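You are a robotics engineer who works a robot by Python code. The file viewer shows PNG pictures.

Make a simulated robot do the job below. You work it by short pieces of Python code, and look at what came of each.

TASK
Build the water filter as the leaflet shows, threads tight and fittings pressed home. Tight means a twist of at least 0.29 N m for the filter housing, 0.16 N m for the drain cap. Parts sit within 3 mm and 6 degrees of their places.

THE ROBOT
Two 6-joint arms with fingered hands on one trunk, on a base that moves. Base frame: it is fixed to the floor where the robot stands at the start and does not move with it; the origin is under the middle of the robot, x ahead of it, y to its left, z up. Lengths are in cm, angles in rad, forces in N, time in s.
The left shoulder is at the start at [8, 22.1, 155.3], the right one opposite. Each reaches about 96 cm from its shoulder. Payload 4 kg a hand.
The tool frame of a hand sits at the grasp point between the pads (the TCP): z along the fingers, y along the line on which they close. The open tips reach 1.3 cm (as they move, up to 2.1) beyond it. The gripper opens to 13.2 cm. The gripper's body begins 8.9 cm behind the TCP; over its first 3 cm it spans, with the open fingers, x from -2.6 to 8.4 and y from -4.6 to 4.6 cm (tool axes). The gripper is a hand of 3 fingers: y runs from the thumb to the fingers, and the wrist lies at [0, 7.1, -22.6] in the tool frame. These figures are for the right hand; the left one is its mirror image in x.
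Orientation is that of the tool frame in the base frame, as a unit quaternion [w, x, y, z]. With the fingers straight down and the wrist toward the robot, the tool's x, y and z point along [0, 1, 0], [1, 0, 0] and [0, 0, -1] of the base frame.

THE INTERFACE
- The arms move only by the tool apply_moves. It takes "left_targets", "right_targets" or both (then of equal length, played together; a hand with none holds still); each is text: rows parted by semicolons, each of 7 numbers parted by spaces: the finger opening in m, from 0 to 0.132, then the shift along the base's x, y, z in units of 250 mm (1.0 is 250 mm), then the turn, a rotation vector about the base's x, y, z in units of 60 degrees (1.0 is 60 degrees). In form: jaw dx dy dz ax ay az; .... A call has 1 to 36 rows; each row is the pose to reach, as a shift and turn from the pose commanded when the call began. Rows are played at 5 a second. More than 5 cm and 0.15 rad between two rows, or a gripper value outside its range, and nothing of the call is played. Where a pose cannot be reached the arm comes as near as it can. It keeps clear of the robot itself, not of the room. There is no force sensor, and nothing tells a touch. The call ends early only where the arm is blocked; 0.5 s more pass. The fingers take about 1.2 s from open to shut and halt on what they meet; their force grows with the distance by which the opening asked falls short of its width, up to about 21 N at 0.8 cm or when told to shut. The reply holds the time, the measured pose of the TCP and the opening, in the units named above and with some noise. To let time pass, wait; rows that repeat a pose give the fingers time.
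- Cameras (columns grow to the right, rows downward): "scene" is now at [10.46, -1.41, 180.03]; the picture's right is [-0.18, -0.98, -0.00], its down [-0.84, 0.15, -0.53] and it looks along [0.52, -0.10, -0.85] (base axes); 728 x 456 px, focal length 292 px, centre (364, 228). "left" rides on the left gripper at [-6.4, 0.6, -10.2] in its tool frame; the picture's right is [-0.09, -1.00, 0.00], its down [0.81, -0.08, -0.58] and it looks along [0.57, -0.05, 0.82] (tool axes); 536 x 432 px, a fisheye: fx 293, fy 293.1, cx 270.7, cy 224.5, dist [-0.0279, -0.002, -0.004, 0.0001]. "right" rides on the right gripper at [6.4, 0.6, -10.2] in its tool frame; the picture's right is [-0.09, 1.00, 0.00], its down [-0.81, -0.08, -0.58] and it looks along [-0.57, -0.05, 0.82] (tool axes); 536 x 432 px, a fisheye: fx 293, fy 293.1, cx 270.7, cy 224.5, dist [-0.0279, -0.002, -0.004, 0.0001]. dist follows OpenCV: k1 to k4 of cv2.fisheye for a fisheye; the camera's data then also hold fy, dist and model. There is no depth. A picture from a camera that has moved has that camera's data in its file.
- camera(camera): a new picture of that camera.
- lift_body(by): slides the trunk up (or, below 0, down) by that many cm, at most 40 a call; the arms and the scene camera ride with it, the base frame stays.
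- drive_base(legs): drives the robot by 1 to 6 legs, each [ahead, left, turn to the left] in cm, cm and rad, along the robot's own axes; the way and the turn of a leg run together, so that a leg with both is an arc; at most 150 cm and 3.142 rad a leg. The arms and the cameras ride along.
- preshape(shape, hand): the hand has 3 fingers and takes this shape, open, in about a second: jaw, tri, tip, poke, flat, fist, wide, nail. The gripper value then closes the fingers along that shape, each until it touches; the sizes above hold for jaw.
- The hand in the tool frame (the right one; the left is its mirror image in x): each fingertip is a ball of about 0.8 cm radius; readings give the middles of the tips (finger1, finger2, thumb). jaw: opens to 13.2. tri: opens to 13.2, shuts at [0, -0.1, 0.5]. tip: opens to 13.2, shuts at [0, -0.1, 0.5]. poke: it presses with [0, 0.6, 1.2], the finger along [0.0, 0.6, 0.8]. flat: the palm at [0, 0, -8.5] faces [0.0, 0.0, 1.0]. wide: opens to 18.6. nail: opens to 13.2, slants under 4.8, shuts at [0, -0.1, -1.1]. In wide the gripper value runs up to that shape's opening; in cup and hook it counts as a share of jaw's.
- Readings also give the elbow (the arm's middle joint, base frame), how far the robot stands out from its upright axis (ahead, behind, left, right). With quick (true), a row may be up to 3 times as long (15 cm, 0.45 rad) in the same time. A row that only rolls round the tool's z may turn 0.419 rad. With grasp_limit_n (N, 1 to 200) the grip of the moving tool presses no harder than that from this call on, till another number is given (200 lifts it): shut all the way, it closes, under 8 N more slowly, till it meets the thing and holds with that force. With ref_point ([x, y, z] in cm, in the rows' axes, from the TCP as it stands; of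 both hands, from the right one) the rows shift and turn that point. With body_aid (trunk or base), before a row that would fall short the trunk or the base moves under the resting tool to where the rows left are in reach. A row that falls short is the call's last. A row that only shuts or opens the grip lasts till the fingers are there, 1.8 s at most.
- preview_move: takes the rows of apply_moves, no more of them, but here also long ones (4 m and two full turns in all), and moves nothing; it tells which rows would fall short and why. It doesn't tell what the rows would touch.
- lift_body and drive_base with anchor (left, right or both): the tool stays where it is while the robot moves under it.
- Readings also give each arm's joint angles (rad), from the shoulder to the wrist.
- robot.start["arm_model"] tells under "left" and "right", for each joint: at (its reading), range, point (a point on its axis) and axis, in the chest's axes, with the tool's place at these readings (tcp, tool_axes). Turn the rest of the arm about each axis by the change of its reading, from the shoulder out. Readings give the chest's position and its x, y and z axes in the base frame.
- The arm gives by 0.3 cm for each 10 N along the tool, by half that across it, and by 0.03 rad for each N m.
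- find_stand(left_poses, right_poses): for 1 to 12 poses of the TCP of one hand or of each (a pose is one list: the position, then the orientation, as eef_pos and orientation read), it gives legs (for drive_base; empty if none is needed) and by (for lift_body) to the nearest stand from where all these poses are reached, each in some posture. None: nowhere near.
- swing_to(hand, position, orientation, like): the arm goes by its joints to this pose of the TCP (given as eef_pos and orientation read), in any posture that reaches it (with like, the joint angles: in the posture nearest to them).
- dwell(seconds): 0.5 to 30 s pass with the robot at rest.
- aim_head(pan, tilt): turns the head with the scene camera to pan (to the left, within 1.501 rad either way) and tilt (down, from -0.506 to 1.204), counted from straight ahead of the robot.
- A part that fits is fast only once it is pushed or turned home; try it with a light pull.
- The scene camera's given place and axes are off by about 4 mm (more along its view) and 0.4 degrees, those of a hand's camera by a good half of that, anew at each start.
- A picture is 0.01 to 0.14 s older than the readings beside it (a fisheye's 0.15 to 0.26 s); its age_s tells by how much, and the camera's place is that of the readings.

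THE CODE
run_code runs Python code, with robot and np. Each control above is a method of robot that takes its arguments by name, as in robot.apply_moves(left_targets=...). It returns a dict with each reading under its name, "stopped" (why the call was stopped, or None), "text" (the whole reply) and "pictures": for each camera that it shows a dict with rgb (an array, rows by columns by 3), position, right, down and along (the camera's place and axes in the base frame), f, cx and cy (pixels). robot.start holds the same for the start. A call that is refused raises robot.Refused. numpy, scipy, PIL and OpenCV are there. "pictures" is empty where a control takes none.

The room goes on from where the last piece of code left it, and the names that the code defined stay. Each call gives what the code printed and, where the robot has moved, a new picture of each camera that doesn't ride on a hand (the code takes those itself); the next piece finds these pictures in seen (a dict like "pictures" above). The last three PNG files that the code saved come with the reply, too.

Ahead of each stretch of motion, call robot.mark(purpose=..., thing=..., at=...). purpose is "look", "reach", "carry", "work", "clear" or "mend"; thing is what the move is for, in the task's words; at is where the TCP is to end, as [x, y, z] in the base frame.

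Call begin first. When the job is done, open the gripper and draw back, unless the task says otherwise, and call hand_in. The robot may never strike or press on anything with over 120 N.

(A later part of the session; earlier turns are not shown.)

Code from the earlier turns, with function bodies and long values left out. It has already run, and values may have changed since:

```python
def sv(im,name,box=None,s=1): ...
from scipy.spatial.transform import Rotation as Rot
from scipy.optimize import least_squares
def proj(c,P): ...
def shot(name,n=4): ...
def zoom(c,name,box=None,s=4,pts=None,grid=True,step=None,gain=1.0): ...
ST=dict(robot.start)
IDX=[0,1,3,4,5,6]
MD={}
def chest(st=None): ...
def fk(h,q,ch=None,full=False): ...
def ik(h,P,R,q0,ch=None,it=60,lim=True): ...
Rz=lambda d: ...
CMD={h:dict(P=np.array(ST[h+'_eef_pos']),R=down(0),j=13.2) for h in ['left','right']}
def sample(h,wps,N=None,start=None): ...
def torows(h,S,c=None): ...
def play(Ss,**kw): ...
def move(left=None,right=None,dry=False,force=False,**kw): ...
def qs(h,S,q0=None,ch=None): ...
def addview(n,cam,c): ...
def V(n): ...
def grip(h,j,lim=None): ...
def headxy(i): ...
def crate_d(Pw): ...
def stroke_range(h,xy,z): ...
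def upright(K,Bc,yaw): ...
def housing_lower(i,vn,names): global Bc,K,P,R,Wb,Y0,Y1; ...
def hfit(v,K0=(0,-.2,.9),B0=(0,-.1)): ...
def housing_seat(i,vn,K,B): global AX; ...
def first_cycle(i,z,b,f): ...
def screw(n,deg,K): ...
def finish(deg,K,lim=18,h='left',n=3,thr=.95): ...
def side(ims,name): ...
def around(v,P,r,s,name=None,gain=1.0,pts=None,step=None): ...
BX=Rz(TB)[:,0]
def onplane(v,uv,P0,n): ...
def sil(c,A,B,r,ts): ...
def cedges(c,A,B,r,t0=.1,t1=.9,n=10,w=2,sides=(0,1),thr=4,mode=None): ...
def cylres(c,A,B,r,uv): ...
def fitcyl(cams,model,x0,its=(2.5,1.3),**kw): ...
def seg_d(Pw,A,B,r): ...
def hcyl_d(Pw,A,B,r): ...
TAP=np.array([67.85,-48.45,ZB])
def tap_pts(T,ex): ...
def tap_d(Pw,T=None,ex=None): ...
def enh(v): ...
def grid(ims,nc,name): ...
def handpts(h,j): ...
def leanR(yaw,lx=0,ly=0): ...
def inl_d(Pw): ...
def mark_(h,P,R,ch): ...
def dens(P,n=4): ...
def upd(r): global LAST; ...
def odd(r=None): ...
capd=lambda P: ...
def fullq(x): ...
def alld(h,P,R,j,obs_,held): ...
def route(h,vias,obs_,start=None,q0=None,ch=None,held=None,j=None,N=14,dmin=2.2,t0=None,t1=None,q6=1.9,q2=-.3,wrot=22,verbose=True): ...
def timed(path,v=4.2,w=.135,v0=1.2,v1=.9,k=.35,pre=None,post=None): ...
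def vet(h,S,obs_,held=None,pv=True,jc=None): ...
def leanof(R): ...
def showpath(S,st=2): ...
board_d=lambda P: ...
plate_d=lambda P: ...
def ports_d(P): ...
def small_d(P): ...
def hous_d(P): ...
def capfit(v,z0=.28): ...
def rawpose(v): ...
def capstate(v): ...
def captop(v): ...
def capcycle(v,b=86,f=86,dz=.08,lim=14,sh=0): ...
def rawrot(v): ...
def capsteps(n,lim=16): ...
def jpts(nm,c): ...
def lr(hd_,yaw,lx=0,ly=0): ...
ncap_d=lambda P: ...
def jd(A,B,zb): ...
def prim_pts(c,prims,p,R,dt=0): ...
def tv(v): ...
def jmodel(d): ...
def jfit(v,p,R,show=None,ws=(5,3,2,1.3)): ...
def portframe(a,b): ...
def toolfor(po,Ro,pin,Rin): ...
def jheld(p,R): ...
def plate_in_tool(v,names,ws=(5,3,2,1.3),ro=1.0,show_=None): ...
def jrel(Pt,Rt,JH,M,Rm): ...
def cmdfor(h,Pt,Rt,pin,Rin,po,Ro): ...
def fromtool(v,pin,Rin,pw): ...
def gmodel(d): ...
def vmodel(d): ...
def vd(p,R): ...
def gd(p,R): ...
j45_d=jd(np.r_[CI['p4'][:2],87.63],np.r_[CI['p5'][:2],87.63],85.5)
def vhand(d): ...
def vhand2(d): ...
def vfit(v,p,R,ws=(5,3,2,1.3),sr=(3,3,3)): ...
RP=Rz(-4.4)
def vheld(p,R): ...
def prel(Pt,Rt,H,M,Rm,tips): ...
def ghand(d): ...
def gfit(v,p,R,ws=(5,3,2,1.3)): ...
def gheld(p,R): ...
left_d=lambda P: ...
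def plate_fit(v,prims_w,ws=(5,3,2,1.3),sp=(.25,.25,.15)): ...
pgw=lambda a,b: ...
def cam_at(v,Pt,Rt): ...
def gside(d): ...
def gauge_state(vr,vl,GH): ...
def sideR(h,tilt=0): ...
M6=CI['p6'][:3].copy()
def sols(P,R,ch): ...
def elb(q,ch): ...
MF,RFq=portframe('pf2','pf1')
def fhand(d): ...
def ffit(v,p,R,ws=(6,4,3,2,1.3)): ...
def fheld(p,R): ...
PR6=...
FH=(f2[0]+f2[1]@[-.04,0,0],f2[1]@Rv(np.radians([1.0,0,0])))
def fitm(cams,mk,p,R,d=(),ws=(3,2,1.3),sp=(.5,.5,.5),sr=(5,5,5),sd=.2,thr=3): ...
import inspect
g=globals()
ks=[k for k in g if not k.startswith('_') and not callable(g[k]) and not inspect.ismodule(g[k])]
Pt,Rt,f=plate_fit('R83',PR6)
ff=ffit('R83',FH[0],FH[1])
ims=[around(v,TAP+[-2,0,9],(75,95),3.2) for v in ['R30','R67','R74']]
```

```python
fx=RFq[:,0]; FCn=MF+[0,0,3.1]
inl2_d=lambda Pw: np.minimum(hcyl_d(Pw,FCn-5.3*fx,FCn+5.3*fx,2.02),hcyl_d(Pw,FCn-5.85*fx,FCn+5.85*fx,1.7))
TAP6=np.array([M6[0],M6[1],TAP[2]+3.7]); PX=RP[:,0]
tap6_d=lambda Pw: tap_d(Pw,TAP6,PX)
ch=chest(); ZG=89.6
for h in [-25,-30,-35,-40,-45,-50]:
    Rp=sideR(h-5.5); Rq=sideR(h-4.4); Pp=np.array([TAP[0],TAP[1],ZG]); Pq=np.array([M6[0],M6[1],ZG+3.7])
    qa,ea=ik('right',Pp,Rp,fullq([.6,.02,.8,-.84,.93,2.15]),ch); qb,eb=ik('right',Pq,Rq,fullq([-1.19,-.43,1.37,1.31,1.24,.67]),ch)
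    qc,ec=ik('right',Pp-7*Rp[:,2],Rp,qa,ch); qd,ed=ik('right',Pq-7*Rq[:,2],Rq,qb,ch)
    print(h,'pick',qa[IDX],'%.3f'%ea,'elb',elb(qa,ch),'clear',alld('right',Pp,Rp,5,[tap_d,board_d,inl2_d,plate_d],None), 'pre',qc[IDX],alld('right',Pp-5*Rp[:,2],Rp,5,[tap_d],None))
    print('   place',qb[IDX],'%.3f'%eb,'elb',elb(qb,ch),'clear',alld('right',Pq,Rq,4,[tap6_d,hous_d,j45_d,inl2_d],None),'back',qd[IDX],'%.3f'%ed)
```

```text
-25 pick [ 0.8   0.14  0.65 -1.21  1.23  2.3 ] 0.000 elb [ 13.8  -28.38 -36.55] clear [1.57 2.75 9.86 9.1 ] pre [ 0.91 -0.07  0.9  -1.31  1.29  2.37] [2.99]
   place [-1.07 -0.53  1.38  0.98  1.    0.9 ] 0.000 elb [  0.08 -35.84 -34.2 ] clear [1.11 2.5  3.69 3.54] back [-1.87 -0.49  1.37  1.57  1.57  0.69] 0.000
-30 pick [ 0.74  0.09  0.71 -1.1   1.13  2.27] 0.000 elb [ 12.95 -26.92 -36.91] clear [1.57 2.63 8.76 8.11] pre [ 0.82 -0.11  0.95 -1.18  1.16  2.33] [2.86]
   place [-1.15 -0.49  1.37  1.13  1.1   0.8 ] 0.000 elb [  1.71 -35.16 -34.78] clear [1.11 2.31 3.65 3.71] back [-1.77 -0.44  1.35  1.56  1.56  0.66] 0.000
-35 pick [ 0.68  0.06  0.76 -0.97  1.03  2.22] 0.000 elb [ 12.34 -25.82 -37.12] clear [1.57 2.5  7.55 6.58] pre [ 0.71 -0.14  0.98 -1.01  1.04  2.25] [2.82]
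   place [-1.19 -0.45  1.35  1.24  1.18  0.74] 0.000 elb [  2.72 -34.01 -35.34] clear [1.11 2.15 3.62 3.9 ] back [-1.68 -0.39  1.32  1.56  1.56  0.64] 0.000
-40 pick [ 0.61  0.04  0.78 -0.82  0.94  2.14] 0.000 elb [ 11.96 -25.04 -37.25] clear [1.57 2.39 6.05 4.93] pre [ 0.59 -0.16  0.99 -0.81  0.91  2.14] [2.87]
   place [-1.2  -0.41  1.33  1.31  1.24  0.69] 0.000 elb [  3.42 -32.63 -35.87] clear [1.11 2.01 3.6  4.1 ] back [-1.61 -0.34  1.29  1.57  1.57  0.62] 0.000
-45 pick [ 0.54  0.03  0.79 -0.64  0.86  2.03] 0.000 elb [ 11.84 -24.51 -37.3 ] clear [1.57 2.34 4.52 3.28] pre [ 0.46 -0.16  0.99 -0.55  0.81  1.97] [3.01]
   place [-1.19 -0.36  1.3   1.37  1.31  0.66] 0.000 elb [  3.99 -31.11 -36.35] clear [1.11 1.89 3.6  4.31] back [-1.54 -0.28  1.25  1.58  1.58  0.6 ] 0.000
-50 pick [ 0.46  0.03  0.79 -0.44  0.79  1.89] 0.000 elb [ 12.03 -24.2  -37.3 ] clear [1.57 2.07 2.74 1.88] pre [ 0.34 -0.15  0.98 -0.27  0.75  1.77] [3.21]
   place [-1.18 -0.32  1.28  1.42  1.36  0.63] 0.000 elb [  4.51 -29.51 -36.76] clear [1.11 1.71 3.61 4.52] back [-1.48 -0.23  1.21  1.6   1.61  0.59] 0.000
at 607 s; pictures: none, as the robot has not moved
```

```python
def routeq(h,Q,obs_,ends,js,ch=None,held=None,dmin=2.2,t0=None,t1=None,q6=1.9,q2=-.3,wrot=22,extra=None):
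    ch=ch or chest(); N=len(Q)-1; Q=np.array(Q)
    PR=[fk(h,fullq(x),ch) for x in Q]; Pi=np.array([p for p,r in PR]); d0=alld(h,*PR[0],js[0],obs_,held); d1=alld(h,*PR[-1],js[-1],obs_,held)
    cache={}
    def one(k,x):
        key=(k,x.tobytes())
        if key not in cache:
            P,R=fk(h,fullq(x),ch); d=alld(h,P,R,js[k],obs_,held)
            need=np.minimum(dmin,np.minimum(d0+.3*np.linalg.norm(P-Pi[0]),d1+.3*np.linalg.norm(P-Pi[-1])))
            pen=np.r_[np.maximum(need-d,0)*6,np.maximum([abs(x[4])-q6,q2-x[1],.55-x[2],abs(x[5])-2.88,abs(x[3])-2.7,abs(x[0])-1.7],0)*150]
            cache[key]=(P,R,pen)
        return cache[key]
    def f(x):
        X=np.vstack([Q[0],x.reshape(-1,6),Q[-1]]); o=[one(k,X[k]) for k in range(N+1)]; P=np.array([a[0] for a in o]); Rm=np.array([a[1] for a in o])
        D=np.hstack([np.diff(P,axis=0),Rot.from_matrix(Rm[1:]@Rm[:-1].transpose(0,2,1)).as_rotvec()*wrot,np.diff(X,axis=0)*[10,10,10,14,10,8]])
        r=[D.ravel()*.35,np.diff(D,axis=0).ravel()*1.0,np.concatenate([a[2] for a in o[1:-1]])]
        for t,d in((t0,D[0,:3]),(t1,-D[-1,:3])):
            if t is not None: r.append((d-np.array(t,float))*1.0)
        return np.concatenate(r)
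    s=least_squares(f,Q[1:-1].ravel(),max_nfev=60,x_scale=.1,diff_step=1e-4,ftol=1e-4); X=np.vstack([Q[0],s.x.reshape(-1,6),Q[-1]])
    PR=[fk(h,fullq(x),ch) for x in X]; PR[0]=ends[0]; PR[-1]=ends[1]
    return [(p,r,jj) for (p,r),jj in zip(PR,js)],X,s.cost
H=-36; RT=sideR(H-5.5); RT6=sideR(H-4.4); PT=np.array([TAP[0],TAP[1],ZG]); PT6=np.array([M6[0],M6[1],ZG+3.7])
Rc=CMD['right']['R']; Pc=np.array([60.31,-25.16,89.15]); Pb=Pc-3.5*Rc[:,2]
q0=ik('right',Pb,Rc,ST['right_joint angles'],ch)[0]; Ppre=PT-6*RT[:,2]
q1=ik('right',Ppre,RT,fullq([.7,-.14,.98,-1.,1.04,2.25]),ch)[0]
N=20; u=np.linspace(0,1,N+1)[:,None]; Q=q0[IDX]*(1-u)+q1[IDX]*u
OBS=[hous_d,tap_d,inl2_d,j45_d,plate_d,board_d,crate_d]
Q[:,2]+=.35*np.sin(np.pi*u[:,0])
path,X,cost=routeq('right',Q,OBS,[(Pb,Rc),(Ppre,RT)],np.full(N+1,5.2),dmin=4,t0=-2.5*Rc[:,2],t1=-1.5*RT[:,2])
print(cost)
for (P,R,j),x in zip(path,X): print(P,R[:,2],x,alld('right',P,R,j,OBS,None).min().round(1),elb(fullq(x),ch))
```

```text
59.361607148098386
[ 60.19 -26.54  92.36] [ 0.03  0.39 -0.92] [ 0.18 -0.08  1.78 -0.28 -1.63 -1.82] 1.8 [  8.39 -22.13 -37.63]
[ 61.13 -27.62  93.83] [ 0.23  0.35 -0.91] [ 0.21 -0.15  1.88 -0.27 -1.55 -1.66] 3.2 [  5.78 -21.6  -37.6 ]
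[ 62.57 -28.78  94.93] [ 0.42  0.29 -0.86] [ 0.23 -0.21  1.94 -0.27 -1.44 -1.49] 4.0 [  3.77 -21.09 -37.45]
[ 64.28 -30.02  95.79] [ 0.58  0.22 -0.79] [ 0.24 -0.25  1.96 -0.28 -1.32 -1.3 ] 5.0 [  2.26 -20.68 -37.26]
[ 66.07 -31.32  96.5 ] [ 0.72  0.13 -0.68] [ 0.24 -0.28  1.95 -0.29 -1.19 -1.1 ] 6.2 [  1.22 -20.4  -37.09]
[ 67.77 -32.67  97.13] [ 0.83  0.04 -0.56] [ 0.24 -0.29  1.91 -0.32 -1.05 -0.89] 7.2 [  0.61 -20.24 -36.97]
[ 69.22 -34.02  97.71] [ 0.91 -0.04 -0.42] [ 0.25 -0.3   1.86 -0.35 -0.9  -0.68] 6.1 [  0.36 -20.18 -36.92]
[ 70.26 -35.35  98.26] [ 0.95 -0.13 -0.27] [ 0.25 -0.3   1.79 -0.38 -0.75 -0.45] 5.3 [  0.35 -20.14 -36.92]
[ 70.66 -36.57  98.79] [ 0.97 -0.2  -0.12] [ 0.26 -0.3   1.72 -0.43 -0.59 -0.23] 4.7 [  0.38 -20.05 -36.92]
[ 70.39 -37.69  99.25] [ 0.96 -0.26  0.03] [ 0.28 -0.3   1.65 -0.48 -0.42 -0.01] 4.3 [  0.43 -19.9  -36.92]
[ 69.48 -38.67  99.57] [ 0.93 -0.32  0.17] [ 0.32 -0.3   1.58 -0.53 -0.23  0.22] 4.0 [  0.5  -19.67 -36.92]
[ 67.99 -39.51  99.61] [ 0.89 -0.37  0.28] [ 0.36 -0.3   1.5  -0.58 -0.04  0.44] 4.0 [  0.61 -19.35 -36.92]
[ 65.99 -40.13  99.19] [ 0.83 -0.42  0.36] [ 0.42 -0.3   1.42 -0.64  0.16  0.65] 4.0 [  0.77 -18.96 -36.92]
[ 63.65 -40.66  98.41] [ 0.78 -0.47  0.41] [ 0.49 -0.3   1.34 -0.7   0.36  0.86] 3.9 [  0.99 -18.49 -36.92]
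[ 61.21 -41.28  97.4 ] [ 0.73 -0.53  0.42] [ 0.56 -0.3   1.27 -0.77  0.54  1.08] 4.0 [  1.26 -17.97 -36.91]
[ 59.04 -42.27  96.17] [ 0.69 -0.61  0.39] [ 0.65 -0.3   1.22 -0.85  0.68  1.32] 4.0 [  1.62 -17.47 -36.91]
[ 57.5  -43.33  94.76] [ 0.67 -0.68  0.31] [ 0.72 -0.3   1.19 -0.92  0.79  1.57] 4.0 [  1.98 -17.07 -36.92]
[ 56.78 -44.05  93.09] [ 0.66 -0.72  0.21] [ 0.77 -0.29  1.17 -0.98  0.87  1.81] 4.0 [  2.43 -17.   -36.97]
[ 57.19 -44.47  91.44] [ 0.67 -0.74  0.11] [ 0.78 -0.27  1.13 -1.01  0.92  2.02] 4.0 [  3.16 -17.55 -37.13]
[ 59.18 -44.58  90.1 ] [ 0.7  -0.71  0.03] [ 0.76 -0.22  1.07 -1.01  0.97  2.17] 3.8 [  4.48 -19.03 -37.41]
[ 63.36 -44.47  89.6 ] [ 0.75 -0.66  0.  ] [ 0.68 -0.12  0.96 -0.97  1.01  2.23] 2.9 [  7.12 -21.6  -37.64]
at 607 s; pictures: none, as the robot has not moved
```

```python
def routeq(h,Q,obs_,ends,js,ch=None,held=None,dmin=2.2,t0=None,t1=None,q6=1.9,q2=-.3,wrot=22,ely=20.5):
    ch=ch or chest(); N=len(Q)-1; Q=np.array(Q)
    PR=[fk(h,fullq(x),ch) for x in Q]; Pi=np.array([p for p,r in PR]); d0=alld(h,*PR[0],js[0],obs_,held); d1=alld(h,*PR[-1],js[-1],obs_,held)
    cache={}
    def one(k,x):
        key=(k,x.tobytes())
        if key not in cache:
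            P,R,pts,_=fk(h,fullq(x),ch,True); d=alld(h,P,R,js[k],obs_,held); e=ch[1].T@(pts[2]-ch[0])
            need=np.minimum(dmin,np.minimum(d0+.3*np.linalg.norm(P-Pi[0]),d1+.3*np.linalg.norm(P-Pi[-1])))
            pen=np.r_[np.maximum(need-d,0)*6,np.maximum([abs(x[4])-q6,q2-x[1],.55-x[2],abs(x[5])-2.88,abs(x[3])-2.7,abs(x[0])-1.7],0)*150,max(ely+e[1],0)*6]
            cache[key]=(P,R,pen)
        return cache[key]
    def f(x):
        X=np.vstack([Q[0],x.reshape(-1,6),Q[-1]]); o=[one(k,X[k]) for k in range(N+1)]; P=np.array([a[0] for a in o]); Rm=np.array([a[1] for a in o])
        D=np.hstack([np.diff(P,axis=0),Rot.from_matrix(Rm[1:]@Rm[:-1].transpose(0,2,1)).as_rotvec()*wrot,np.diff(X,axis=0)*[10,10,10,14,10,8]])
        r=[D.ravel()*.35,np.diff(D,axis=0).ravel()*1.0,np.concatenate([a[2] for a in o[1:-1]])]
        for t,d in((t0,D[0,:3]),(t1,-D[-1,:3])):
            if t is not None: r.append((d-np.array(t,float))*1.0)
        return np.concatenate(r)
    s=least_squares(f,Q[1:-1].ravel(),max_nfev=60,x_scale=.1,diff_step=1e-4,ftol=1e-4); X=np.vstack([Q[0],s.x.reshape(-1,6),Q[-1]])
    PR=[fk(h,fullq(x),ch) for x in X]; PR[0]=ends[0]; PR[-1]=ends[1]
    return [(p,r,jj) for (p,r),jj in zip(PR,js)],X,s.cost
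path,X,cost=routeq('right',X,OBS,[(Pb,Rc),(Ppre,RT)],np.full(N+1,5.2),dmin=4,t0=-2.5*Rc[:,2],t1=-1.5*RT[:,2])
print(cost)
for (P,R,j),x in zip(path,X): print(P,R[:,2],x,alld('right',P,R,j,OBS,None).min().round(1),elb(fullq(x),ch))
rest=[(PT,RT,1.),(PT+[0,0,4],RT,1.),(PT+[-4,8,6],RT,1.),(PT+[-8,16,7],RT,1.),(PT+[-12,24,7],RT6,1.),(PT6+[0,0,2.5],RT6,1.),(PT6,RT6,1.),(PT6-[0,0,.6],RT6,1.),(PT6-3*RT6[:,2],RT6,4.),(PT6-6*RT6[:,2],RT6,4.)]
S=path+rest
r=robot.preview_move(right_targets=torows('right',S)); print(len(S),odd(r))
print(qs('right',S)[-11:])
```

```text
150.84789318446616
[ 60.19 -26.54  92.36] [ 0.03  0.39 -0.92] [ 0.18 -0.08  1.78 -0.28 -1.63 -1.82] 1.8 [  8.39 -22.13 -37.63]
[ 61.28 -27.55  94.02] [ 0.24  0.36 -0.9 ] [ 0.21 -0.15  1.89 -0.27 -1.55 -1.66] 3.4 [  5.8  -21.61 -37.6 ]
[ 62.97 -28.56  95.45] [ 0.43  0.3  -0.85] [ 0.23 -0.2   1.95 -0.26 -1.45 -1.49] 3.8 [  3.85 -21.12 -37.46]
[ 65.03 -29.5   96.78] [ 0.6   0.23 -0.77] [ 0.23 -0.24  1.97 -0.26 -1.32 -1.3 ] 4.6 [  2.4  -20.77 -37.28]
[ 67.2  -30.41  98.1 ] [ 0.74  0.15 -0.65] [ 0.22 -0.27  1.97 -0.27 -1.19 -1.09] 6.1 [  1.37 -20.57 -37.12]
[ 69.28 -31.31  99.45] [ 0.86  0.07 -0.51] [ 0.21 -0.29  1.95 -0.29 -1.05 -0.88] 6.5 [  0.73 -20.5  -37.  ]
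[ 71.07 -32.19 100.88] [ 0.94 -0.01 -0.35] [ 0.2  -0.3   1.91 -0.31 -0.89 -0.66] 5.3 [  0.39 -20.49 -36.94]
[ 72.42 -33.01 102.43] [ 0.98 -0.08 -0.17] [ 0.2  -0.3   1.86 -0.33 -0.73 -0.44] 4.8 [  0.28 -20.5  -36.92]
[ 73.2  -33.73 104.1 ] [ 0.99 -0.14  0.01] [ 0.2  -0.3   1.8  -0.35 -0.55 -0.21] 4.6 [  0.3  -20.5  -36.92]
[ 73.45 -34.4  105.85] [ 0.96 -0.2   0.19] [ 0.21 -0.29  1.74 -0.36 -0.36  0.01] 4.8 [  0.5  -20.51 -36.96]
[ 73.15 -35.12 107.57] [ 0.9  -0.27  0.35] [ 0.22 -0.28  1.68 -0.37 -0.16  0.23] 5.0 [  0.88 -20.51 -37.03]
[ 72.16 -36.05 109.08] [ 0.8  -0.33  0.49] [ 0.24 -0.27  1.6  -0.37  0.06  0.44] 5.9 [  1.43 -20.49 -37.12]
[ 70.29 -37.31 110.14] [ 0.69 -0.4   0.61] [ 0.27 -0.25  1.51 -0.35  0.32  0.63] 6.4 [  2.12 -20.45 -37.23]
[ 67.4  -38.88 110.43] [ 0.56 -0.47  0.68] [ 0.32 -0.23  1.41 -0.32  0.59  0.8 ] 4.9 [  2.9  -20.43 -37.33]
[ 63.81 -40.66 109.62] [ 0.44 -0.55  0.71] [ 0.37 -0.21  1.29 -0.29  0.84  0.97] 4.0 [  3.67 -20.45 -37.42]
[ 60.45 -42.39 107.41] [ 0.37 -0.63  0.68] [ 0.43 -0.2   1.18 -0.28  1.05  1.17] 3.9 [  4.32 -20.48 -37.48]
[ 58.51 -43.66 103.73] [ 0.39 -0.72  0.57] [ 0.48 -0.19  1.09 -0.31  1.15  1.39] 3.8 [  4.57 -20.4  -37.5 ]
[ 58.28 -44.39  98.95] [ 0.48 -0.79  0.38] [ 0.54 -0.2   1.05 -0.4   1.12  1.67] 3.5 [  4.27 -20.01 -37.45]
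[ 59.01 -45.03  93.67] [ 0.58 -0.8   0.15] [ 0.61 -0.21  1.04 -0.58  1.01  1.97] 3.2 [  4.24 -19.65 -37.43]
[ 61.21 -45.22  90.01] [ 0.67 -0.74 -0.02] [ 0.66 -0.17  1.02 -0.81  0.94  2.21] 3.2 [  5.49 -20.37 -37.55]
[ 63.36 -44.47  89.6 ] [ 0.75 -0.66  0.  ] [ 0.68 -0.12  0.96 -0.97  1.01  2.23] 2.9 [  7.12 -21.6  -37.64]
31 ["right hand would fall short: row 12, 13, 14, 15, 25, 26, 27, 28, 29, 30, 31 (row 12: the arm can't take that pose from this posture; short by 0.8 cm and 0.105 rad; another posture of the arm reaches the last pose; with body_aid the robot looks for a place from which the rows are in reach)", 'right fingertips at the last pose, as now bent (base frame): [[47.8, -16.2, 94.3], [47.9, -16.2, 91.9], [50.9, -12.3, 93.2]]']
[[ 0.68 -0.12  0.96 -0.97  1.01  2.23  0.  ]
 [ 0.67  0.06  0.76 -0.94  1.01  2.2   0.  ]
 [ 0.67 -0.06  1.06 -1.05  0.91  2.39  0.  ]
 [ 0.52 -0.31  1.35 -0.95  0.78  2.35  0.  ]
 [ 0.2  -0.49  1.5  -0.51  0.62  2.    0.  ]
 [-0.55 -0.57  1.53  0.69  0.73  1.03  0.  ]
 [-1.19 -0.49  1.47  1.28  1.17  0.65  0.  ]
 [-1.19 -0.44  1.35  1.25  1.19  0.73  0.  ]
 [-1.19 -0.43  1.32  1.25  1.2   0.75  0.  ]
 [-1.42 -0.42  1.34  1.41  1.36  0.67  0.  ]
 [-1.61 -0.39  1.32  1.53  1.51  0.64  0.  ]]
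at 607 s; pictures: scene
```

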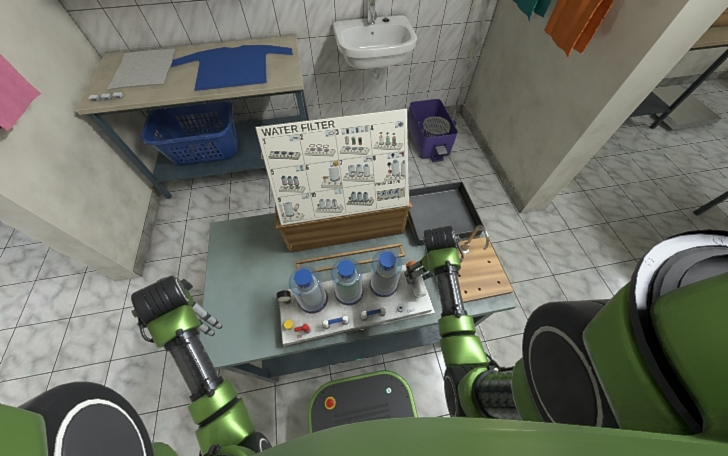

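```python
def chs(a,l,t=0,dz=0):
    b=np.array(ST['robot x, y, heading']); d=Rz(np.degrees(b[2]))@[a,l,0]; c=chest()
    return c[0]+d+[0,0,dz],Rz(np.degrees(t))@c[1]
res=[]
for a in [-6,-9,-12]:
  for l in [-12,-15,-18,-21]:
    for h in [-32,-38,-44]:
        c2=chs(a,l); Rp=sideR(h-5.5); Rq=sideR(h-4.4)
        seq=[(PT-6*Rp[:,2],Rp),(PT,Rp),(PT+[0,0,3],Rp),(PT+[-9,8,6],Rp),(PT+[-14,18,7],Rp),(PT6+[0,0,2.5],Rq),(PT6-[0,0,.7],Rq),(PT6-7*Rq[:,2],Rq)]
        q=fullq([0,0,1,-2.4,-1,-2]); out=[]
        for P,R in seq: q,e=ik('right',P,R,q,c2,lim=False); out.append(np.r_[q[IDX],e,elb(q,c2)[:2]])
        o=np.array(out)
        print(a,l,h,'q1 %.2f..%.2f q2min %.2f q4min %.2f q5 %.2f..%.2f q6min %.2f q7 %.2f..%.2f err %.3f elby %.1f'%(o[:,0].min(),o[:,0].max(),o[:,1].min(),o[:,2].min(),o[:,3].min(),o[:,3].max(),o[:,4].min(),o[:,5].min(),o[:,5].max(),o[:,6].max(),o[:,8].max()))
sv(seen['scene'],'a.png',s=1.5)
```

```text
-6 -12 -32 q1 -1.42..0.25 q2min -0.44 q4min 0.75 q5 -3.79..-1.76 q6min -1.29 q7 -2.55..-1.05 err 0.000 elby -21.9
-6 -12 -38 q1 -1.40..0.16 q2min -0.39 q4min 0.74 q5 -3.51..-1.71 q6min -1.36 q7 -2.60..-1.27 err 0.000 elby -20.1
-6 -12 -44 q1 -1.37..0.08 q2min -0.34 q4min 0.71 q5 -3.20..-1.67 q6min -1.43 q7 -2.62..-1.53 err 0.000 elby -16.9
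-6 -15 -32 q1 -1.43..0.15 q2min -0.39 q4min 0.77 q5 -3.64..-1.75 q6min -1.31 q7 -2.58..-1.16 err 0.000 elby -20.3
-6 -15 -38 q1 -1.41..0.06 q2min -0.34 q4min 0.76 q5 -3.34..-1.70 q6min -1.38 q7 -2.61..-1.41 err 0.000 elby -17.0
-6 -15 -44 q1 -1.39..-0.02 q2min -0.29 q4min 0.71 q5 -3.04..-1.66 q6min -1.45 q7 -2.62..-1.64 err 0.000 elby -13.4
-6 -18 -32 q1 -1.45..0.04 q2min -0.34 q4min 0.79 q5 -3.48..-1.74 q6min -1.32 q7 -2.59..-1.30 err 0.000 elby -17.1
-6 -18 -38 q1 -1.43..-0.05 q2min -0.30 q4min 0.76 q5 -3.16..-1.70 q6min -1.39 q7 -2.61..-1.56 err 0.000 elby -13.5
-6 -18 -44 q1 -1.40..-0.12 q2min -0.26 q4min 0.66 q5 -2.89..-1.65 q6min -1.46 q7 -2.61..-1.75 err 0.000 elby -9.3
-6 -21 -32 q1 -1.46..-0.07 q2min -0.31 q4min 0.78 q5 -3.30..-1.74 q6min -1.33 q7 -2.59..-1.44 err 0.000 elby -13.6
-6 -21 -38 q1 -1.44..-0.15 q2min -0.27 q4min 0.66 q5 -3.00..-1.70 q6min -1.41 q7 -2.60..-1.67 err 0.000 elby -9.4
-6 -21 -44 q1 -1.42..-0.22 q2min -0.22 q4min 0.35 q5 -2.76..-1.66 q6min -1.48 q7 -2.63..-1.84 err 0.000 elby -3.2
-9 -12 -32 q1 -1.30..0.23 q2min -0.38 q4min 0.60 q5 -3.75..-1.83 q6min -1.20 q7 -2.52..-1.09 err 0.000 elby -21.9
-9 -12 -38 q1 -1.29..0.15 q2min -0.34 q4min 0.58 q5 -3.48..-1.77 q6min -1.28 q7 -2.57..-1.30 err 0.000 elby -19.5
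-9 -12 -44 q1 -1.28..0.07 q2min -0.29 q4min 0.53 q5 -3.18..-1.72 q6min -1.35 q7 -2.60..-1.54 err 0.000 elby -16.2
-9 -15 -32 q1 -1.33..0.13 q2min -0.34 q4min 0.63 q5 -3.61..-1.81 q6min -1.22 q7 -2.55..-1.19 err 0.000 elby -19.7
-9 -15 -38 q1 -1.32..0.05 q2min -0.29 q4min 0.60 q5 -3.32..-1.76 q6min -1.30 q7 -2.58..-1.42 err 0.000 elby -16.4
-9 -15 -44 q1 -1.30..-0.02 q2min -0.24 q4min 0.54 q5 -3.05..-1.71 q6min -1.38 q7 -2.60..-1.63 err 0.000 elby -12.7
-9 -18 -32 q1 -1.35..0.03 q2min -0.30 q4min 0.65 q5 -3.47..-1.80 q6min -1.24 q7 -2.56..-1.31 err 0.000 elby -16.6
-9 -18 -38 q1 -1.34..-0.04 q2min -0.24 q4min 0.60 q5 -3.16..-1.75 q6min -1.33 q7 -2.59..-1.55 err 0.000 elby -12.9
-9 -18 -44 q1 -1.32..-0.11 q2min -0.19 q4min 0.52 q5 -2.92..-1.71 q6min -1.40 q7 -2.59..-1.72 err 0.000 elby -8.5
-9 -21 -32 q1 -1.37..-0.06 q2min -0.24 q4min 0.64 q5 -3.30..-1.80 q6min -1.27 q7 -2.56..-1.44 err 0.000 elby -13.1
-9 -21 -38 q1 -1.36..-0.14 q2min -0.20 q4min 0.59 q5 -3.03..-1.75 q6min -1.35 q7 -2.57..-1.65 err 0.000 elby -8.7
-9 -21 -44 q1 -1.34..-0.20 q2min -0.15 q4min 0.21 q5 -2.81..-1.72 q6min -1.44 q7 -2.61..-1.79 err 0.004 elby -1.2
-12 -12 -32 q1 -1.19..0.21 q2min -0.32 q4min 0.21 q5 -3.70..-1.90 q6min -1.11 q7 -2.48..-1.14 err 0.001 elby -21.3
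-12 -12 -38 q1 -1.20..0.13 q2min -0.28 q4min 0.21 q5 -3.44..-1.83 q6min -1.20 q7 -2.54..-1.33 err 0.005 elby -18.6
-12 -12 -44 q1 -1.19..0.07 q2min 0.16 q4min -0.91 q5 -3.16..-1.91 q6min -1.63 q7 -1.83..-1.52 err 0.019 elby 3.7
-12 -15 -32 q1 -1.23..0.12 q2min -0.29 q4min 0.36 q5 -3.58..-1.87 q6min -1.14 q7 -2.51..-1.22 err 0.000 elby -18.9
-12 -15 -38 q1 -1.23..0.05 q2min -0.24 q4min 0.21 q5 -3.31..-1.81 q6min -1.23 q7 -2.55..-1.44 err 0.001 elby -15.5
-12 -15 -44 q1 -1.22..-0.02 q2min 0.17 q4min -0.87 q5 -3.07..-1.87 q6min -1.59 q7 -1.93..-1.55 err 0.016 elby 3.7
-12 -18 -32 q1 -1.26..0.03 q2min -0.24 q4min 0.40 q5 -3.45..-1.86 q6min -1.17 q7 -2.53..-1.33 err 0.000 elby -15.9
-12 -18 -38 q1 -1.26..-0.04 q2min -0.19 q4min 0.21 q5 -3.17..-1.81 q6min -1.26 q7 -2.55..-1.55 err 0.000 elby -12.1
-12 -18 -44 q1 -1.25..-0.10 q2min 0.19 q4min -0.82 q5 -2.98..-1.82 q6min -1.55 q7 -2.07..-1.59 err 0.020 elby 4.0
-12 -21 -32 q1 -1.29..-0.06 q2min -0.19 q4min 0.40 q5 -3.31..-1.85 q6min -1.20 q7 -2.53..-1.44 err 0.000 elby -12.4
-12 -21 -38 q1 -1.28..-0.13 q2min -0.13 q4min 0.21 q5 -3.06..-1.81 q6min -1.30 q7 -2.54..-1.62 err 0.003 elby -7.7
-12 -21 -44 q1 -1.27..-0.18 q2min 0.23 q4min -0.76 q5 -2.89..-1.79 q6min -1.51 q7 -2.20..-1.61 err 0.024 elby 3.8
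at 607 s; pictures: a.png
```

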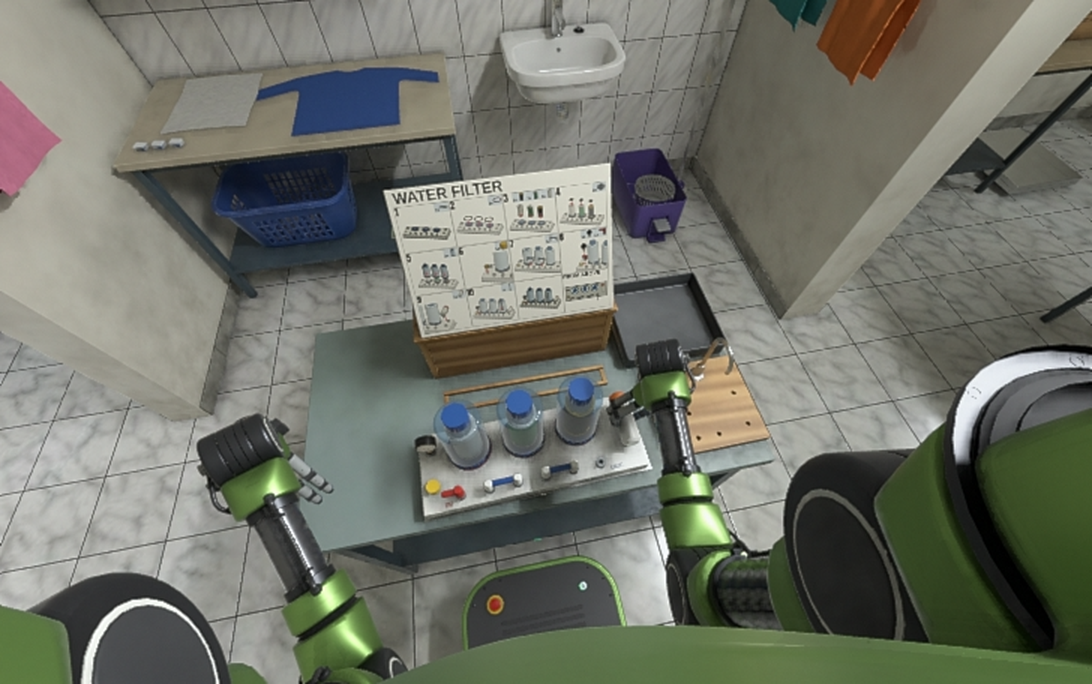

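```python
import itertools,time
t0_=time.time(); res=[]
def evalopt(a,l,t,dz,h,flip=False):
    c2=chs(a,l,t,dz); Rp=sideR(h-5.5); Rq=sideR(h-4.4)
    seq=[(PT-5*Rp[:,2],Rp),(PT,Rp),(PT+[0,0,3],Rp),(PT+[-9,8,6],Rp),(PT+[-16,19,7],Rp),(PT6+[0,0,2.5],Rq),(PT6-[0,0,.7],Rq),(PT6-5*Rq[:,2],Rq)]
    q=fullq([0.3,0.1,1.1,(2.0 if h>-15 else -2.3),-1,(-1 if h>-15 else -2)]) if not flip else fullq([.7,-.1,1,-.9,1,2.2]); out=[]
    for P,R in seq:
        q,e=ik('right',P,R,q,c2,lim=False,it=25)
        if e>1e-3: return None
        out.append(np.r_[q[IDX],elb(q,c2)[:2]])
    o=np.array(out)
    elm=np.maximum((-o[:,7]-19)/20,(o[:,6]-9)/20).min()
    m=min(1.87-np.abs(o[:,0]).max(),o[:,2].min()-.35,2.57-o[:,2].max(),2.86-np.abs(o[:,3]).max(),2.01-np.abs(o[:,4]).max(),np.abs(o[:,4]).min()-.2,3-np.abs(o[:,5]).max(),elm+.1)
    return m,o
for a,l,dz,h in itertools.product([0,-8,-16,-24],[-32,-24,-16,-8,0,8],[0,-8,-16],[-42,-32,15,25,35]):
    r=evalopt(a,l,0,dz,h)
    if r and r[0]>.08: res.append((r[0],a,l,dz,h))
    if time.time()-t0_>100: break
for r in sorted(res,key=lambda r:np.hypot(r[1],r[2])+abs(r[3])): print(np.round(r,2))
print(time.time()-t0_)
```

```text
[  0.16   0.   -32.     0.    35.  ]
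[  0.09  -8.   -24.    -8.   -42.  ]
[  0.16  -8.   -24.    -8.    25.  ]
[  0.15  -8.   -24.    -8.    35.  ]
[  0.11 -16.   -24.    -8.   -42.  ]
[  0.24 -16.   -24.    -8.    15.  ]
[  0.14 -16.   -16.   -16.    15.  ]
[  0.14 -16.   -16.   -16.    25.  ]
[  0.13   0.   -32.    -8.    35.  ]
[  0.09  -8.   -32.    -8.   -32.  ]
[  0.22  -8.   -32.    -8.    25.  ]
[  0.22  -8.   -32.    -8.    35.  ]
[  0.13  -8.   -24.   -16.    25.  ]
[  0.11  -8.   -24.   -16.    35.  ]
[  0.12 -16.   -32.    -8.    15.  ]
[  0.2 -16.  -32.   -8.   25. ]
[  0.19 -16.   -24.   -16.    15.  ]
[  0.25 -16.   -24.   -16.    25.  ]
[  0.21 -16.   -24.   -16.    35.  ]
[  0.12 -24.   -16.   -16.    15.  ]
[  0.11   0.   -32.   -16.    35.  ]
[  0.09  -8.   -32.   -16.    25.  ]
[  0.21  -8.   -32.   -16.    35.  ]
[  0.22 -24.   -24.   -16.    15.  ]
[  0.25 -16.   -32.   -16.    25.  ]
[  0.25 -16.   -32.   -16.    35.  ]
[  0.13 -24.   -32.   -16.    15.  ]
[  0.23 -24.   -32.   -16.    25.  ]
5.729188442230225
at 607 s; pictures: none, as the robot has not moved
```

```python
res=[]
for zg in [89.6,91]:
    PT=np.array([TAP[0],TAP[1],zg]); PT6=np.array([M6[0],M6[1],zg+3.7])
    for a,l,t,dz,h in itertools.product([0,-3,-6,-9],[-34,-31,-28,-25,-22],[-.15,0,.15],[0,-6],[24,30,36]):
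        r=evalopt(a,l,t,dz,h)
        if r and r[0]>.15: res.append((r[0],zg,a,l,t,dz,h,r[1][:,2].min(),np.abs(r[1][:,3]).max(),r[1][:,4].min(),r[1][:,1].min()))
for dz in [0,-6]:
    rr=[r for r in res if r[5]==dz]
    for r in sorted(rr,key=lambda r:-r[0]+.004*np.hypot(r[2],r[3]))[:16]: print(np.round(r,2))
for h in [24,30,36]:
    for zg in [89.6,91]:
        Rp=sideR(h-5.5); Rq=sideR(h-4.4); Pp=np.array([TAP[0],TAP[1],zg]); Pq=np.array([M6[0],M6[1],zg+3.3])
        print(h,zg,[alld('right',Pp-d*Rp[:,2],Rp,5,[tap_d,board_d],None) for d in(0,3,6)],alld('right',Pq,Rq,4,[tap6_d,hous_d,j45_d,inl2_d,plate_d],None))
```

```text
[  0.24  91.     0.   -31.    -0.15   0.    30.     0.61   2.62  -1.65  -0.44]
[  0.18  91.     0.   -28.    -0.15   0.    30.     0.53   2.48  -1.71  -0.47]
[  0.19  91.    -3.   -31.     0.     0.    30.     0.62   2.61  -1.67  -0.46]
[  0.15  91.     0.   -22.    -0.15   0.    24.     0.5    2.55  -1.73  -0.51]
[  0.2   91.     0.   -34.     0.     0.    36.     0.7    2.55  -1.74  -0.47]
[  0.16  91.    -3.   -28.     0.     0.    30.     0.53   2.47  -1.73  -0.48]
[  0.18  89.6    0.   -34.     0.     0.    36.     0.53   2.58  -1.73  -0.44]
[  0.16  91.     0.   -31.     0.     0.    36.     0.64   2.43  -1.8   -0.49]
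[  0.16  91.    -3.   -34.     0.     0.    36.     0.51   2.37  -1.71  -0.41]
[  0.16  91.    -6.   -34.     0.15   0.    30.     0.66   2.7   -1.64  -0.45]
[  0.29  89.6   -3.   -34.    -0.15  -6.    30.     0.91   2.42  -1.56  -0.41]
[  0.24  91.    -9.   -22.    -0.15  -6.    24.     0.59   1.98  -1.64  -0.39]
[  0.23  91.    -6.   -22.    -0.15  -6.    30.     0.62   1.88  -1.78  -0.43]
[  0.27  91.     0.   -34.    -0.15  -6.    36.     1.02   2.2   -1.71  -0.47]
[  0.24  91.    -9.   -25.    -0.15  -6.    24.     0.68   2.08  -1.58  -0.38]
[  0.27  89.6    0.   -34.    -0.15  -6.    36.     0.94   2.24  -1.7   -0.45]
[  0.27  91.    -6.   -34.    -0.15  -6.    30.     0.87   2.21  -1.53  -0.36]
[  0.25  89.6   -9.   -28.    -0.15  -6.    24.     0.61   2.23  -1.52  -0.35]
[  0.26  91.    -9.   -31.    -0.15  -6.    24.     0.79   2.28  -1.45  -0.34]
[  0.25  91.    -9.   -28.    -0.15  -6.    24.     0.75   2.18  -1.52  -0.37]
[  0.27  91.    -3.   -34.    -0.15  -6.    36.     0.9    2.07  -1.68  -0.4 ]
[  0.26  89.6   -6.   -31.    -0.15  -6.    24.     0.84   2.5   -1.48  -0.4 ]
[  0.24  89.6   -6.   -28.    -0.15  -6.    24.     0.8    2.37  -1.55  -0.42]
[  0.23  91.    -6.   -25.    -0.15  -6.    30.     0.72   1.96  -1.73  -0.41]
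[  0.25  91.    -3.   -31.    -0.15  -6.    30.     0.97   2.26  -1.63  -0.46]
[  0.25  89.6   -3.   -31.    -0.15  -6.    30.     0.87   2.31  -1.63  -0.44]
24 89.6 [array([1.57, 2.72]), array([2.34, 2.89]), array([4.03, 3.41])] [1.   4.28 4.18 1.59 6.59]
24 91 [array([1.9 , 4.07]), array([2.69, 4.27]), array([2.67, 4.78])] [1.4  4.28 5.44 2.58 7.99]
30 89.6 [array([1.57, 2.95]), array([2.34, 3.26]), array([3.97, 3.45])] [1.   3.98 4.25 1.29 6.57]
30 91 [array([1.9 , 4.32]), array([2.59, 4.66]), array([2.58, 4.85])] [1.4  3.98 5.51 2.35 7.97]
36 89.6 [array([1.57, 3.26]), array([2.34, 3.45]), array([4.01, 3.45])] [1.   3.68 4.35 0.96 6.55]
36 91 [array([1.9 , 4.65]), array([2.43, 4.85]), array([2.63, 4.85])] [1.4  3.68 5.59 2.1  7.95]
at 607 s; pictures: none, as the robot has not moved
```

```python
ZG=91.; PT=np.array([TAP[0],TAP[1],ZG]); PT6=np.array([M6[0],M6[1],ZG+3.7])
for o in [(-3,-30,-.1,0,29),(-3,-31,-.08,0,29),(-2,-30,-.1,0,30),(-3,-29,-.1,0,28),(-4,-30,-.05,0,28)]:
    r=evalopt(*o); print(o,None if r is None else round(r[0],2))
LEG=(-3,-30,-.08); H=29
print(evalopt(*LEG,0,H)[1])
q=np.array(ST['left_joint angles']); cl_=CMD['left']
for u_ in np.linspace(0,1,6):
    c2=chs(LEG[0]*u_,LEG[1]*u_,LEG[2]*u_); q,e=ik('left',cl_['P'],cl_['R'],q,c2,lim=False); pts=fk('left',q,c2,True)[2]
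    print('%.1f'%u_,q[IDX],'%.4f'%e,'elbow',pts[2],'wrist',pts[4])
# right hand riding along from the backed-off pose
def ride(P,R,u_):
    c0=chest(); c2=chs(LEG[0]*u_,LEG[1]*u_,LEG[2]*u_); M=c2[1]@c0[1].T; return c2[0]+M@(P-c0[0]),M@R
for Pb in [Pc-4*Rc[:,2],Pc-4*Rc[:,2]+[-4,0,1],Pc-4*Rc[:,2]+[-8,0,1]]:
    print(Pb,[alld('right',*ride(Pb,Rc,u_),5.2,OBS,None).min().round(1) for u_ in np.linspace(0,1,11)],ride(Pb,Rc,1)[0])
```

```text
(-3, -30, -0.1, 0, 29) 0.11
(-3, -31, -0.08, 0, 29) 0.18
(-2, -30, -0.1, 0, 30) 0.17
(-3, -29, -0.1, 0, 28) 0.11
(-4, -30, -0.05, 0, 28) 0.15
[[  0.37   0.14   0.71   1.5   -1.65  -0.72  16.06 -25.25]
 [  0.25   0.28   0.5    1.58  -1.56  -0.79  21.15 -25.46]
 [  0.25   0.15   0.82   1.58  -1.56  -0.6   16.58 -24.29]
 [  0.11  -0.23   1.34   1.64  -1.43  -0.46   2.69 -21.44]
 [ -0.43  -0.43   1.52   1.94  -0.97  -0.6   -3.5  -27.03]
 [ -0.9   -0.25   1.36   2.34  -0.61  -0.87   4.16 -26.3 ]
 [ -0.9   -0.19   1.2    2.44  -0.69  -0.99   5.47 -24.67]
 [ -0.97  -0.32   1.33   2.54  -0.65  -1.07   2.98 -28.72]]
0.0 [ 0.41 -0.22  2.12 -0.19 -1.23 -2.86] 0.0001 elbow [ 27.04  23.76 115.43] wrist [ 59.13  33.5  123.14]
0.2 [ 0.6  -0.13  2.05 -0.08 -1.22 -3.03] 0.0000 elbow [ 29.24  18.42 115.2 ] wrist [ 59.13  33.5  123.14]
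0.4 [ 0.75 -0.03  1.94  0.02 -1.21 -3.17] 0.0000 elbow [ 31.6   14.42 115.27] wrist [ 59.13  33.5  123.14]
0.6 [ 0.88  0.09  1.81  0.09 -1.2  -3.28] 0.0000 elbow [ 33.77  11.43 115.83] wrist [ 59.13  33.5  123.14]
0.8 [ 0.98  0.21  1.65  0.16 -1.18 -3.38] 0.0000 elbow [ 35.63   9.13 117.02] wrist [ 59.13  33.5  123.14]
1.0 [ 1.07  0.35  1.45  0.21 -1.14 -3.46] 0.0000 elbow [ 37.21   7.31 118.97] wrist [ 59.13  33.5  123.14]
[ 60.18 -26.74  92.82] [np.float64(2.2), np.float64(2.5), np.float64(4.2), np.float64(3.7), np.float64(2.7), np.float64(3.6), np.float64(4.5), np.float64(3.9), np.float64(4.8), np.float64(7.0), np.float64(9.4)] [ 51.33 -59.24  92.82]
[ 56.18 -26.74  93.82] [np.float64(2.9), np.float64(3.6), np.float64(5.1), np.float64(6.9), np.float64(6.6), np.float64(7.5), np.float64(8.2), np.float64(7.9), np.float64(8.7), np.float64(9.5), np.float64(10.4)] [ 47.34 -58.92  93.82]
[ 52.18 -26.74  93.82] [np.float64(3.7), np.float64(4.1), np.float64(5.9), np.float64(8.3), np.float64(9.5), np.float64(9.6), np.float64(9.8), np.float64(9.9), np.float64(10.1), np.float64(10.5), np.float64(10.9)] [ 43.35 -58.6   93.82]
at 607 s; pictures: none, as the robot has not moved
```

```python
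LEG=(-2,-31,-.08); H=30
print(evalopt(*LEG,0,H))
for s_ in (-50,50):
    q=np.array(ST['left_joint angles'])
    for u_ in np.linspace(0,1,5): q,e=ik('left',cl_['P'],Rz(s_*u_)@cl_['R'],q,ch,lim=False)
    out=[q[IDX].copy()]
    for u_ in np.linspace(0,1,6):
        c2=chs(LEG[0]*u_,LEG[1]*u_,LEG[2]*u_); q,e=ik('left',cl_['P'],Rz(s_)@cl_['R'],q,c2,lim=False)
    print(s_,out[0],q[IDX],e,c2[1].T@(fk('left',q,c2,True)[2][2]-c2[0]))
Pb=Pc-4.5*Rc[:,2]+[-3,0,.5]
S=sample('right',[dict(P=Pc-2.5*Rc[:,2],v=1.2,b=2),dict(P=Pb,v=2)],start=dict(P=Pc,R=Rc,j=5.2))
print([alld('right',P,R,j,[hous_d,inl2_d],None) for P,R,j in S]); print(qs('right',S)[-1], elb(fullq(qs('right',S)[-1][:6]),ch))
print([alld('right',*ride(Pb,Rc,u_),5.2,OBS,None).min().round(1) for u_ in np.linspace(0,1,11)],ride(Pb,Rc,1)[0])
# floor on the right, from the scene camera
c=V('S13'); c2=chs(*LEG); b=np.array([[x,y,0] for x,y in[(30,27),(30,-27),(-29,-27),(-29,27)]]); 
foot=np.vstack([np.linspace(b[i],b[(i+1)%4],20) for i in range(4)])@c2[1].T+[c2[0][0],c2[0][1],0]
foot0=np.vstack([np.linspace(b[i],b[(i+1)%4],20) for i in range(4)])@ch[1].T+[ch[0][0],ch[0][1],0]
zoom(c,'a.png',(200,200,728,456),2.5,pts=np.vstack([proj(c,foot+[0,0,25]),proj(c,foot0+[0,0,25])[:20]]),gain=1.4)
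```

```text
(np.float64(0.22480353963154992), array([[  0.36,   0.11,   0.75,   1.5 ,  -1.65,  -0.71,  15.01, -24.77],
       [  0.24,   0.23,   0.58,   1.58,  -1.56,  -0.76,  19.59, -24.89],
       [  0.24,   0.12,   0.86,   1.58,  -1.56,  -0.59,  15.52, -23.91],
       [  0.09,  -0.25,   1.36,   1.64,  -1.43,  -0.47,   1.94, -21.5 ],
       [ -0.48,  -0.44,   1.52,   1.97,  -0.94,  -0.62,  -3.47, -27.8 ],
       [ -0.94,  -0.25,   1.36,   2.37,  -0.6 ,  -0.9 ,   4.39, -26.39],
       [ -0.94,  -0.19,   1.2 ,   2.47,  -0.68,  -1.01,   5.63, -24.7 ],
       [ -1.02,  -0.32,   1.33,   2.58,  -0.64,  -1.1 ,   3.37, -28.85]]))
-50 [ 0.6  -0.18  2.09  0.48 -1.4  -3.89] [ 1.18  0.49  1.25  0.66 -1.51 -4.38] 1.962842908626924e-06 [ 15.61  41.41 -31.37]
50 [ 0.27 -0.1   2.02 -0.67 -1.66 -2.  ] [ 0.98  0.39  1.4  -0.43 -1.23 -2.45] 1.020235017902769e-06 [ 17.41  36.9  -33.23]
[array([1.17, 0.26]), array([1.55, 0.5 ]), array([2.05, 1.07]), array([2.75, 1.88]), array([3.58, 2.71]), array([3.9 , 3.02])]
[ 0.21 -0.15  1.89 -0.28 -1.65 -1.86  0.  ] [  5.73 -21.58 -37.6 ]
[np.float64(3.0), np.float64(3.6), np.float64(5.3), np.float64(5.7), np.float64(5.4), np.float64(6.3), np.float64(6.5), np.float64(6.2), np.float64(7.2), np.float64(9.4), np.float64(10.9)] [ 49.19 -60.3   93.78]
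at 607 s; pictures: a.png
```

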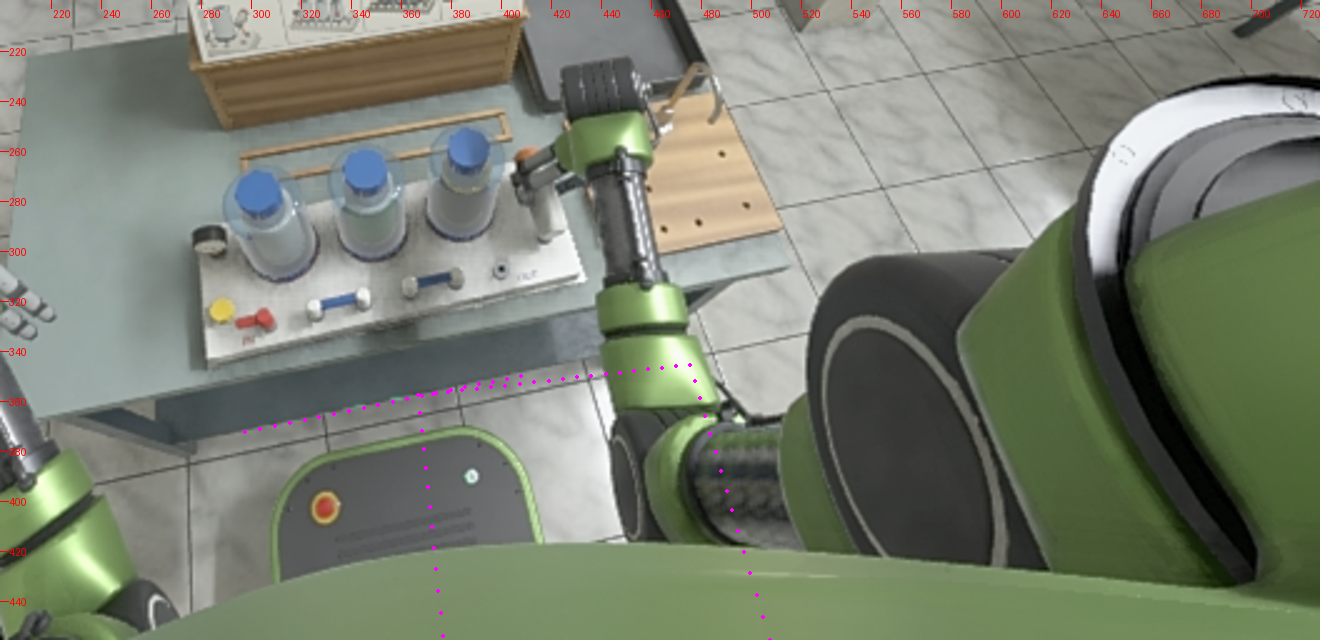

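```python
robot.mark(purpose='clear',thing='inline filter',at=[float(x) for x in Pb.round(1)])
play({'right':[(np.array([60.31,-25.16,89.3]),Rc,0.)]})
grip('right',5.2)
move(right=[dict(P=Pc-2.5*Rc[:,2]+[0,-.1,0],v=1.2,b=2),dict(P=Pb,v=2)],left=[dict(R=Rz(40)@cl_['R'])])
print(odd())
addview('R84','right',shot('right',6)); addview('S14','scene',shot('scene',4))
Pt,Rt,f=plate_fit('R84',PR6)
zoom(V('R84'),'a.png',None,2)
sv(robot.start['pictures']['scene'],'b.png',s=1.3)
```

```text
right at [ 60.15 -25.29  89.14] off [-0.16 -0.13 -0.16] rot off deg [-0.11  0.03 -0.08] grip 3.5 q [ 0.14 -0.09  1.7  -0.29 -1.55 -1.76]
right at [ 60.3  -25.49  89.15] off [-0.01 -0.33 -0.15] rot off deg [-0.    0.02 -0.08] grip 5.2 q [ 0.15 -0.09  1.7  -0.28 -1.55 -1.76]
tips [[1.13, 3.56, 0.65], [-1.11, 3.37, 0.49], [0.06, -3.49, 0.47]]
left at [ 65.12  37.27 100.71] off [ 0.07 -0.09  0.14] rot off deg [-0.52 -0.39 -0.14] grip 13.08 q [ 0.3  -0.14  2.06 -0.6  -1.55 -2.15]
right at [ 57.13 -27.38  93.54] off [-0.03 -0.44 -0.24] rot off deg [ 0.    0.05 -0.19] grip 5.22 q [ 0.23 -0.16  1.9  -0.28 -1.65 -1.87]
[]
R84 tool true-raw [ 0.02 -0.03 -0.13] [-0.23  0.03 -0.01] true-cmd [-0.02 -0.43 -0.18] n 54/54 med 0.19
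at 611 s; pictures: scene, a.png, b.png
```

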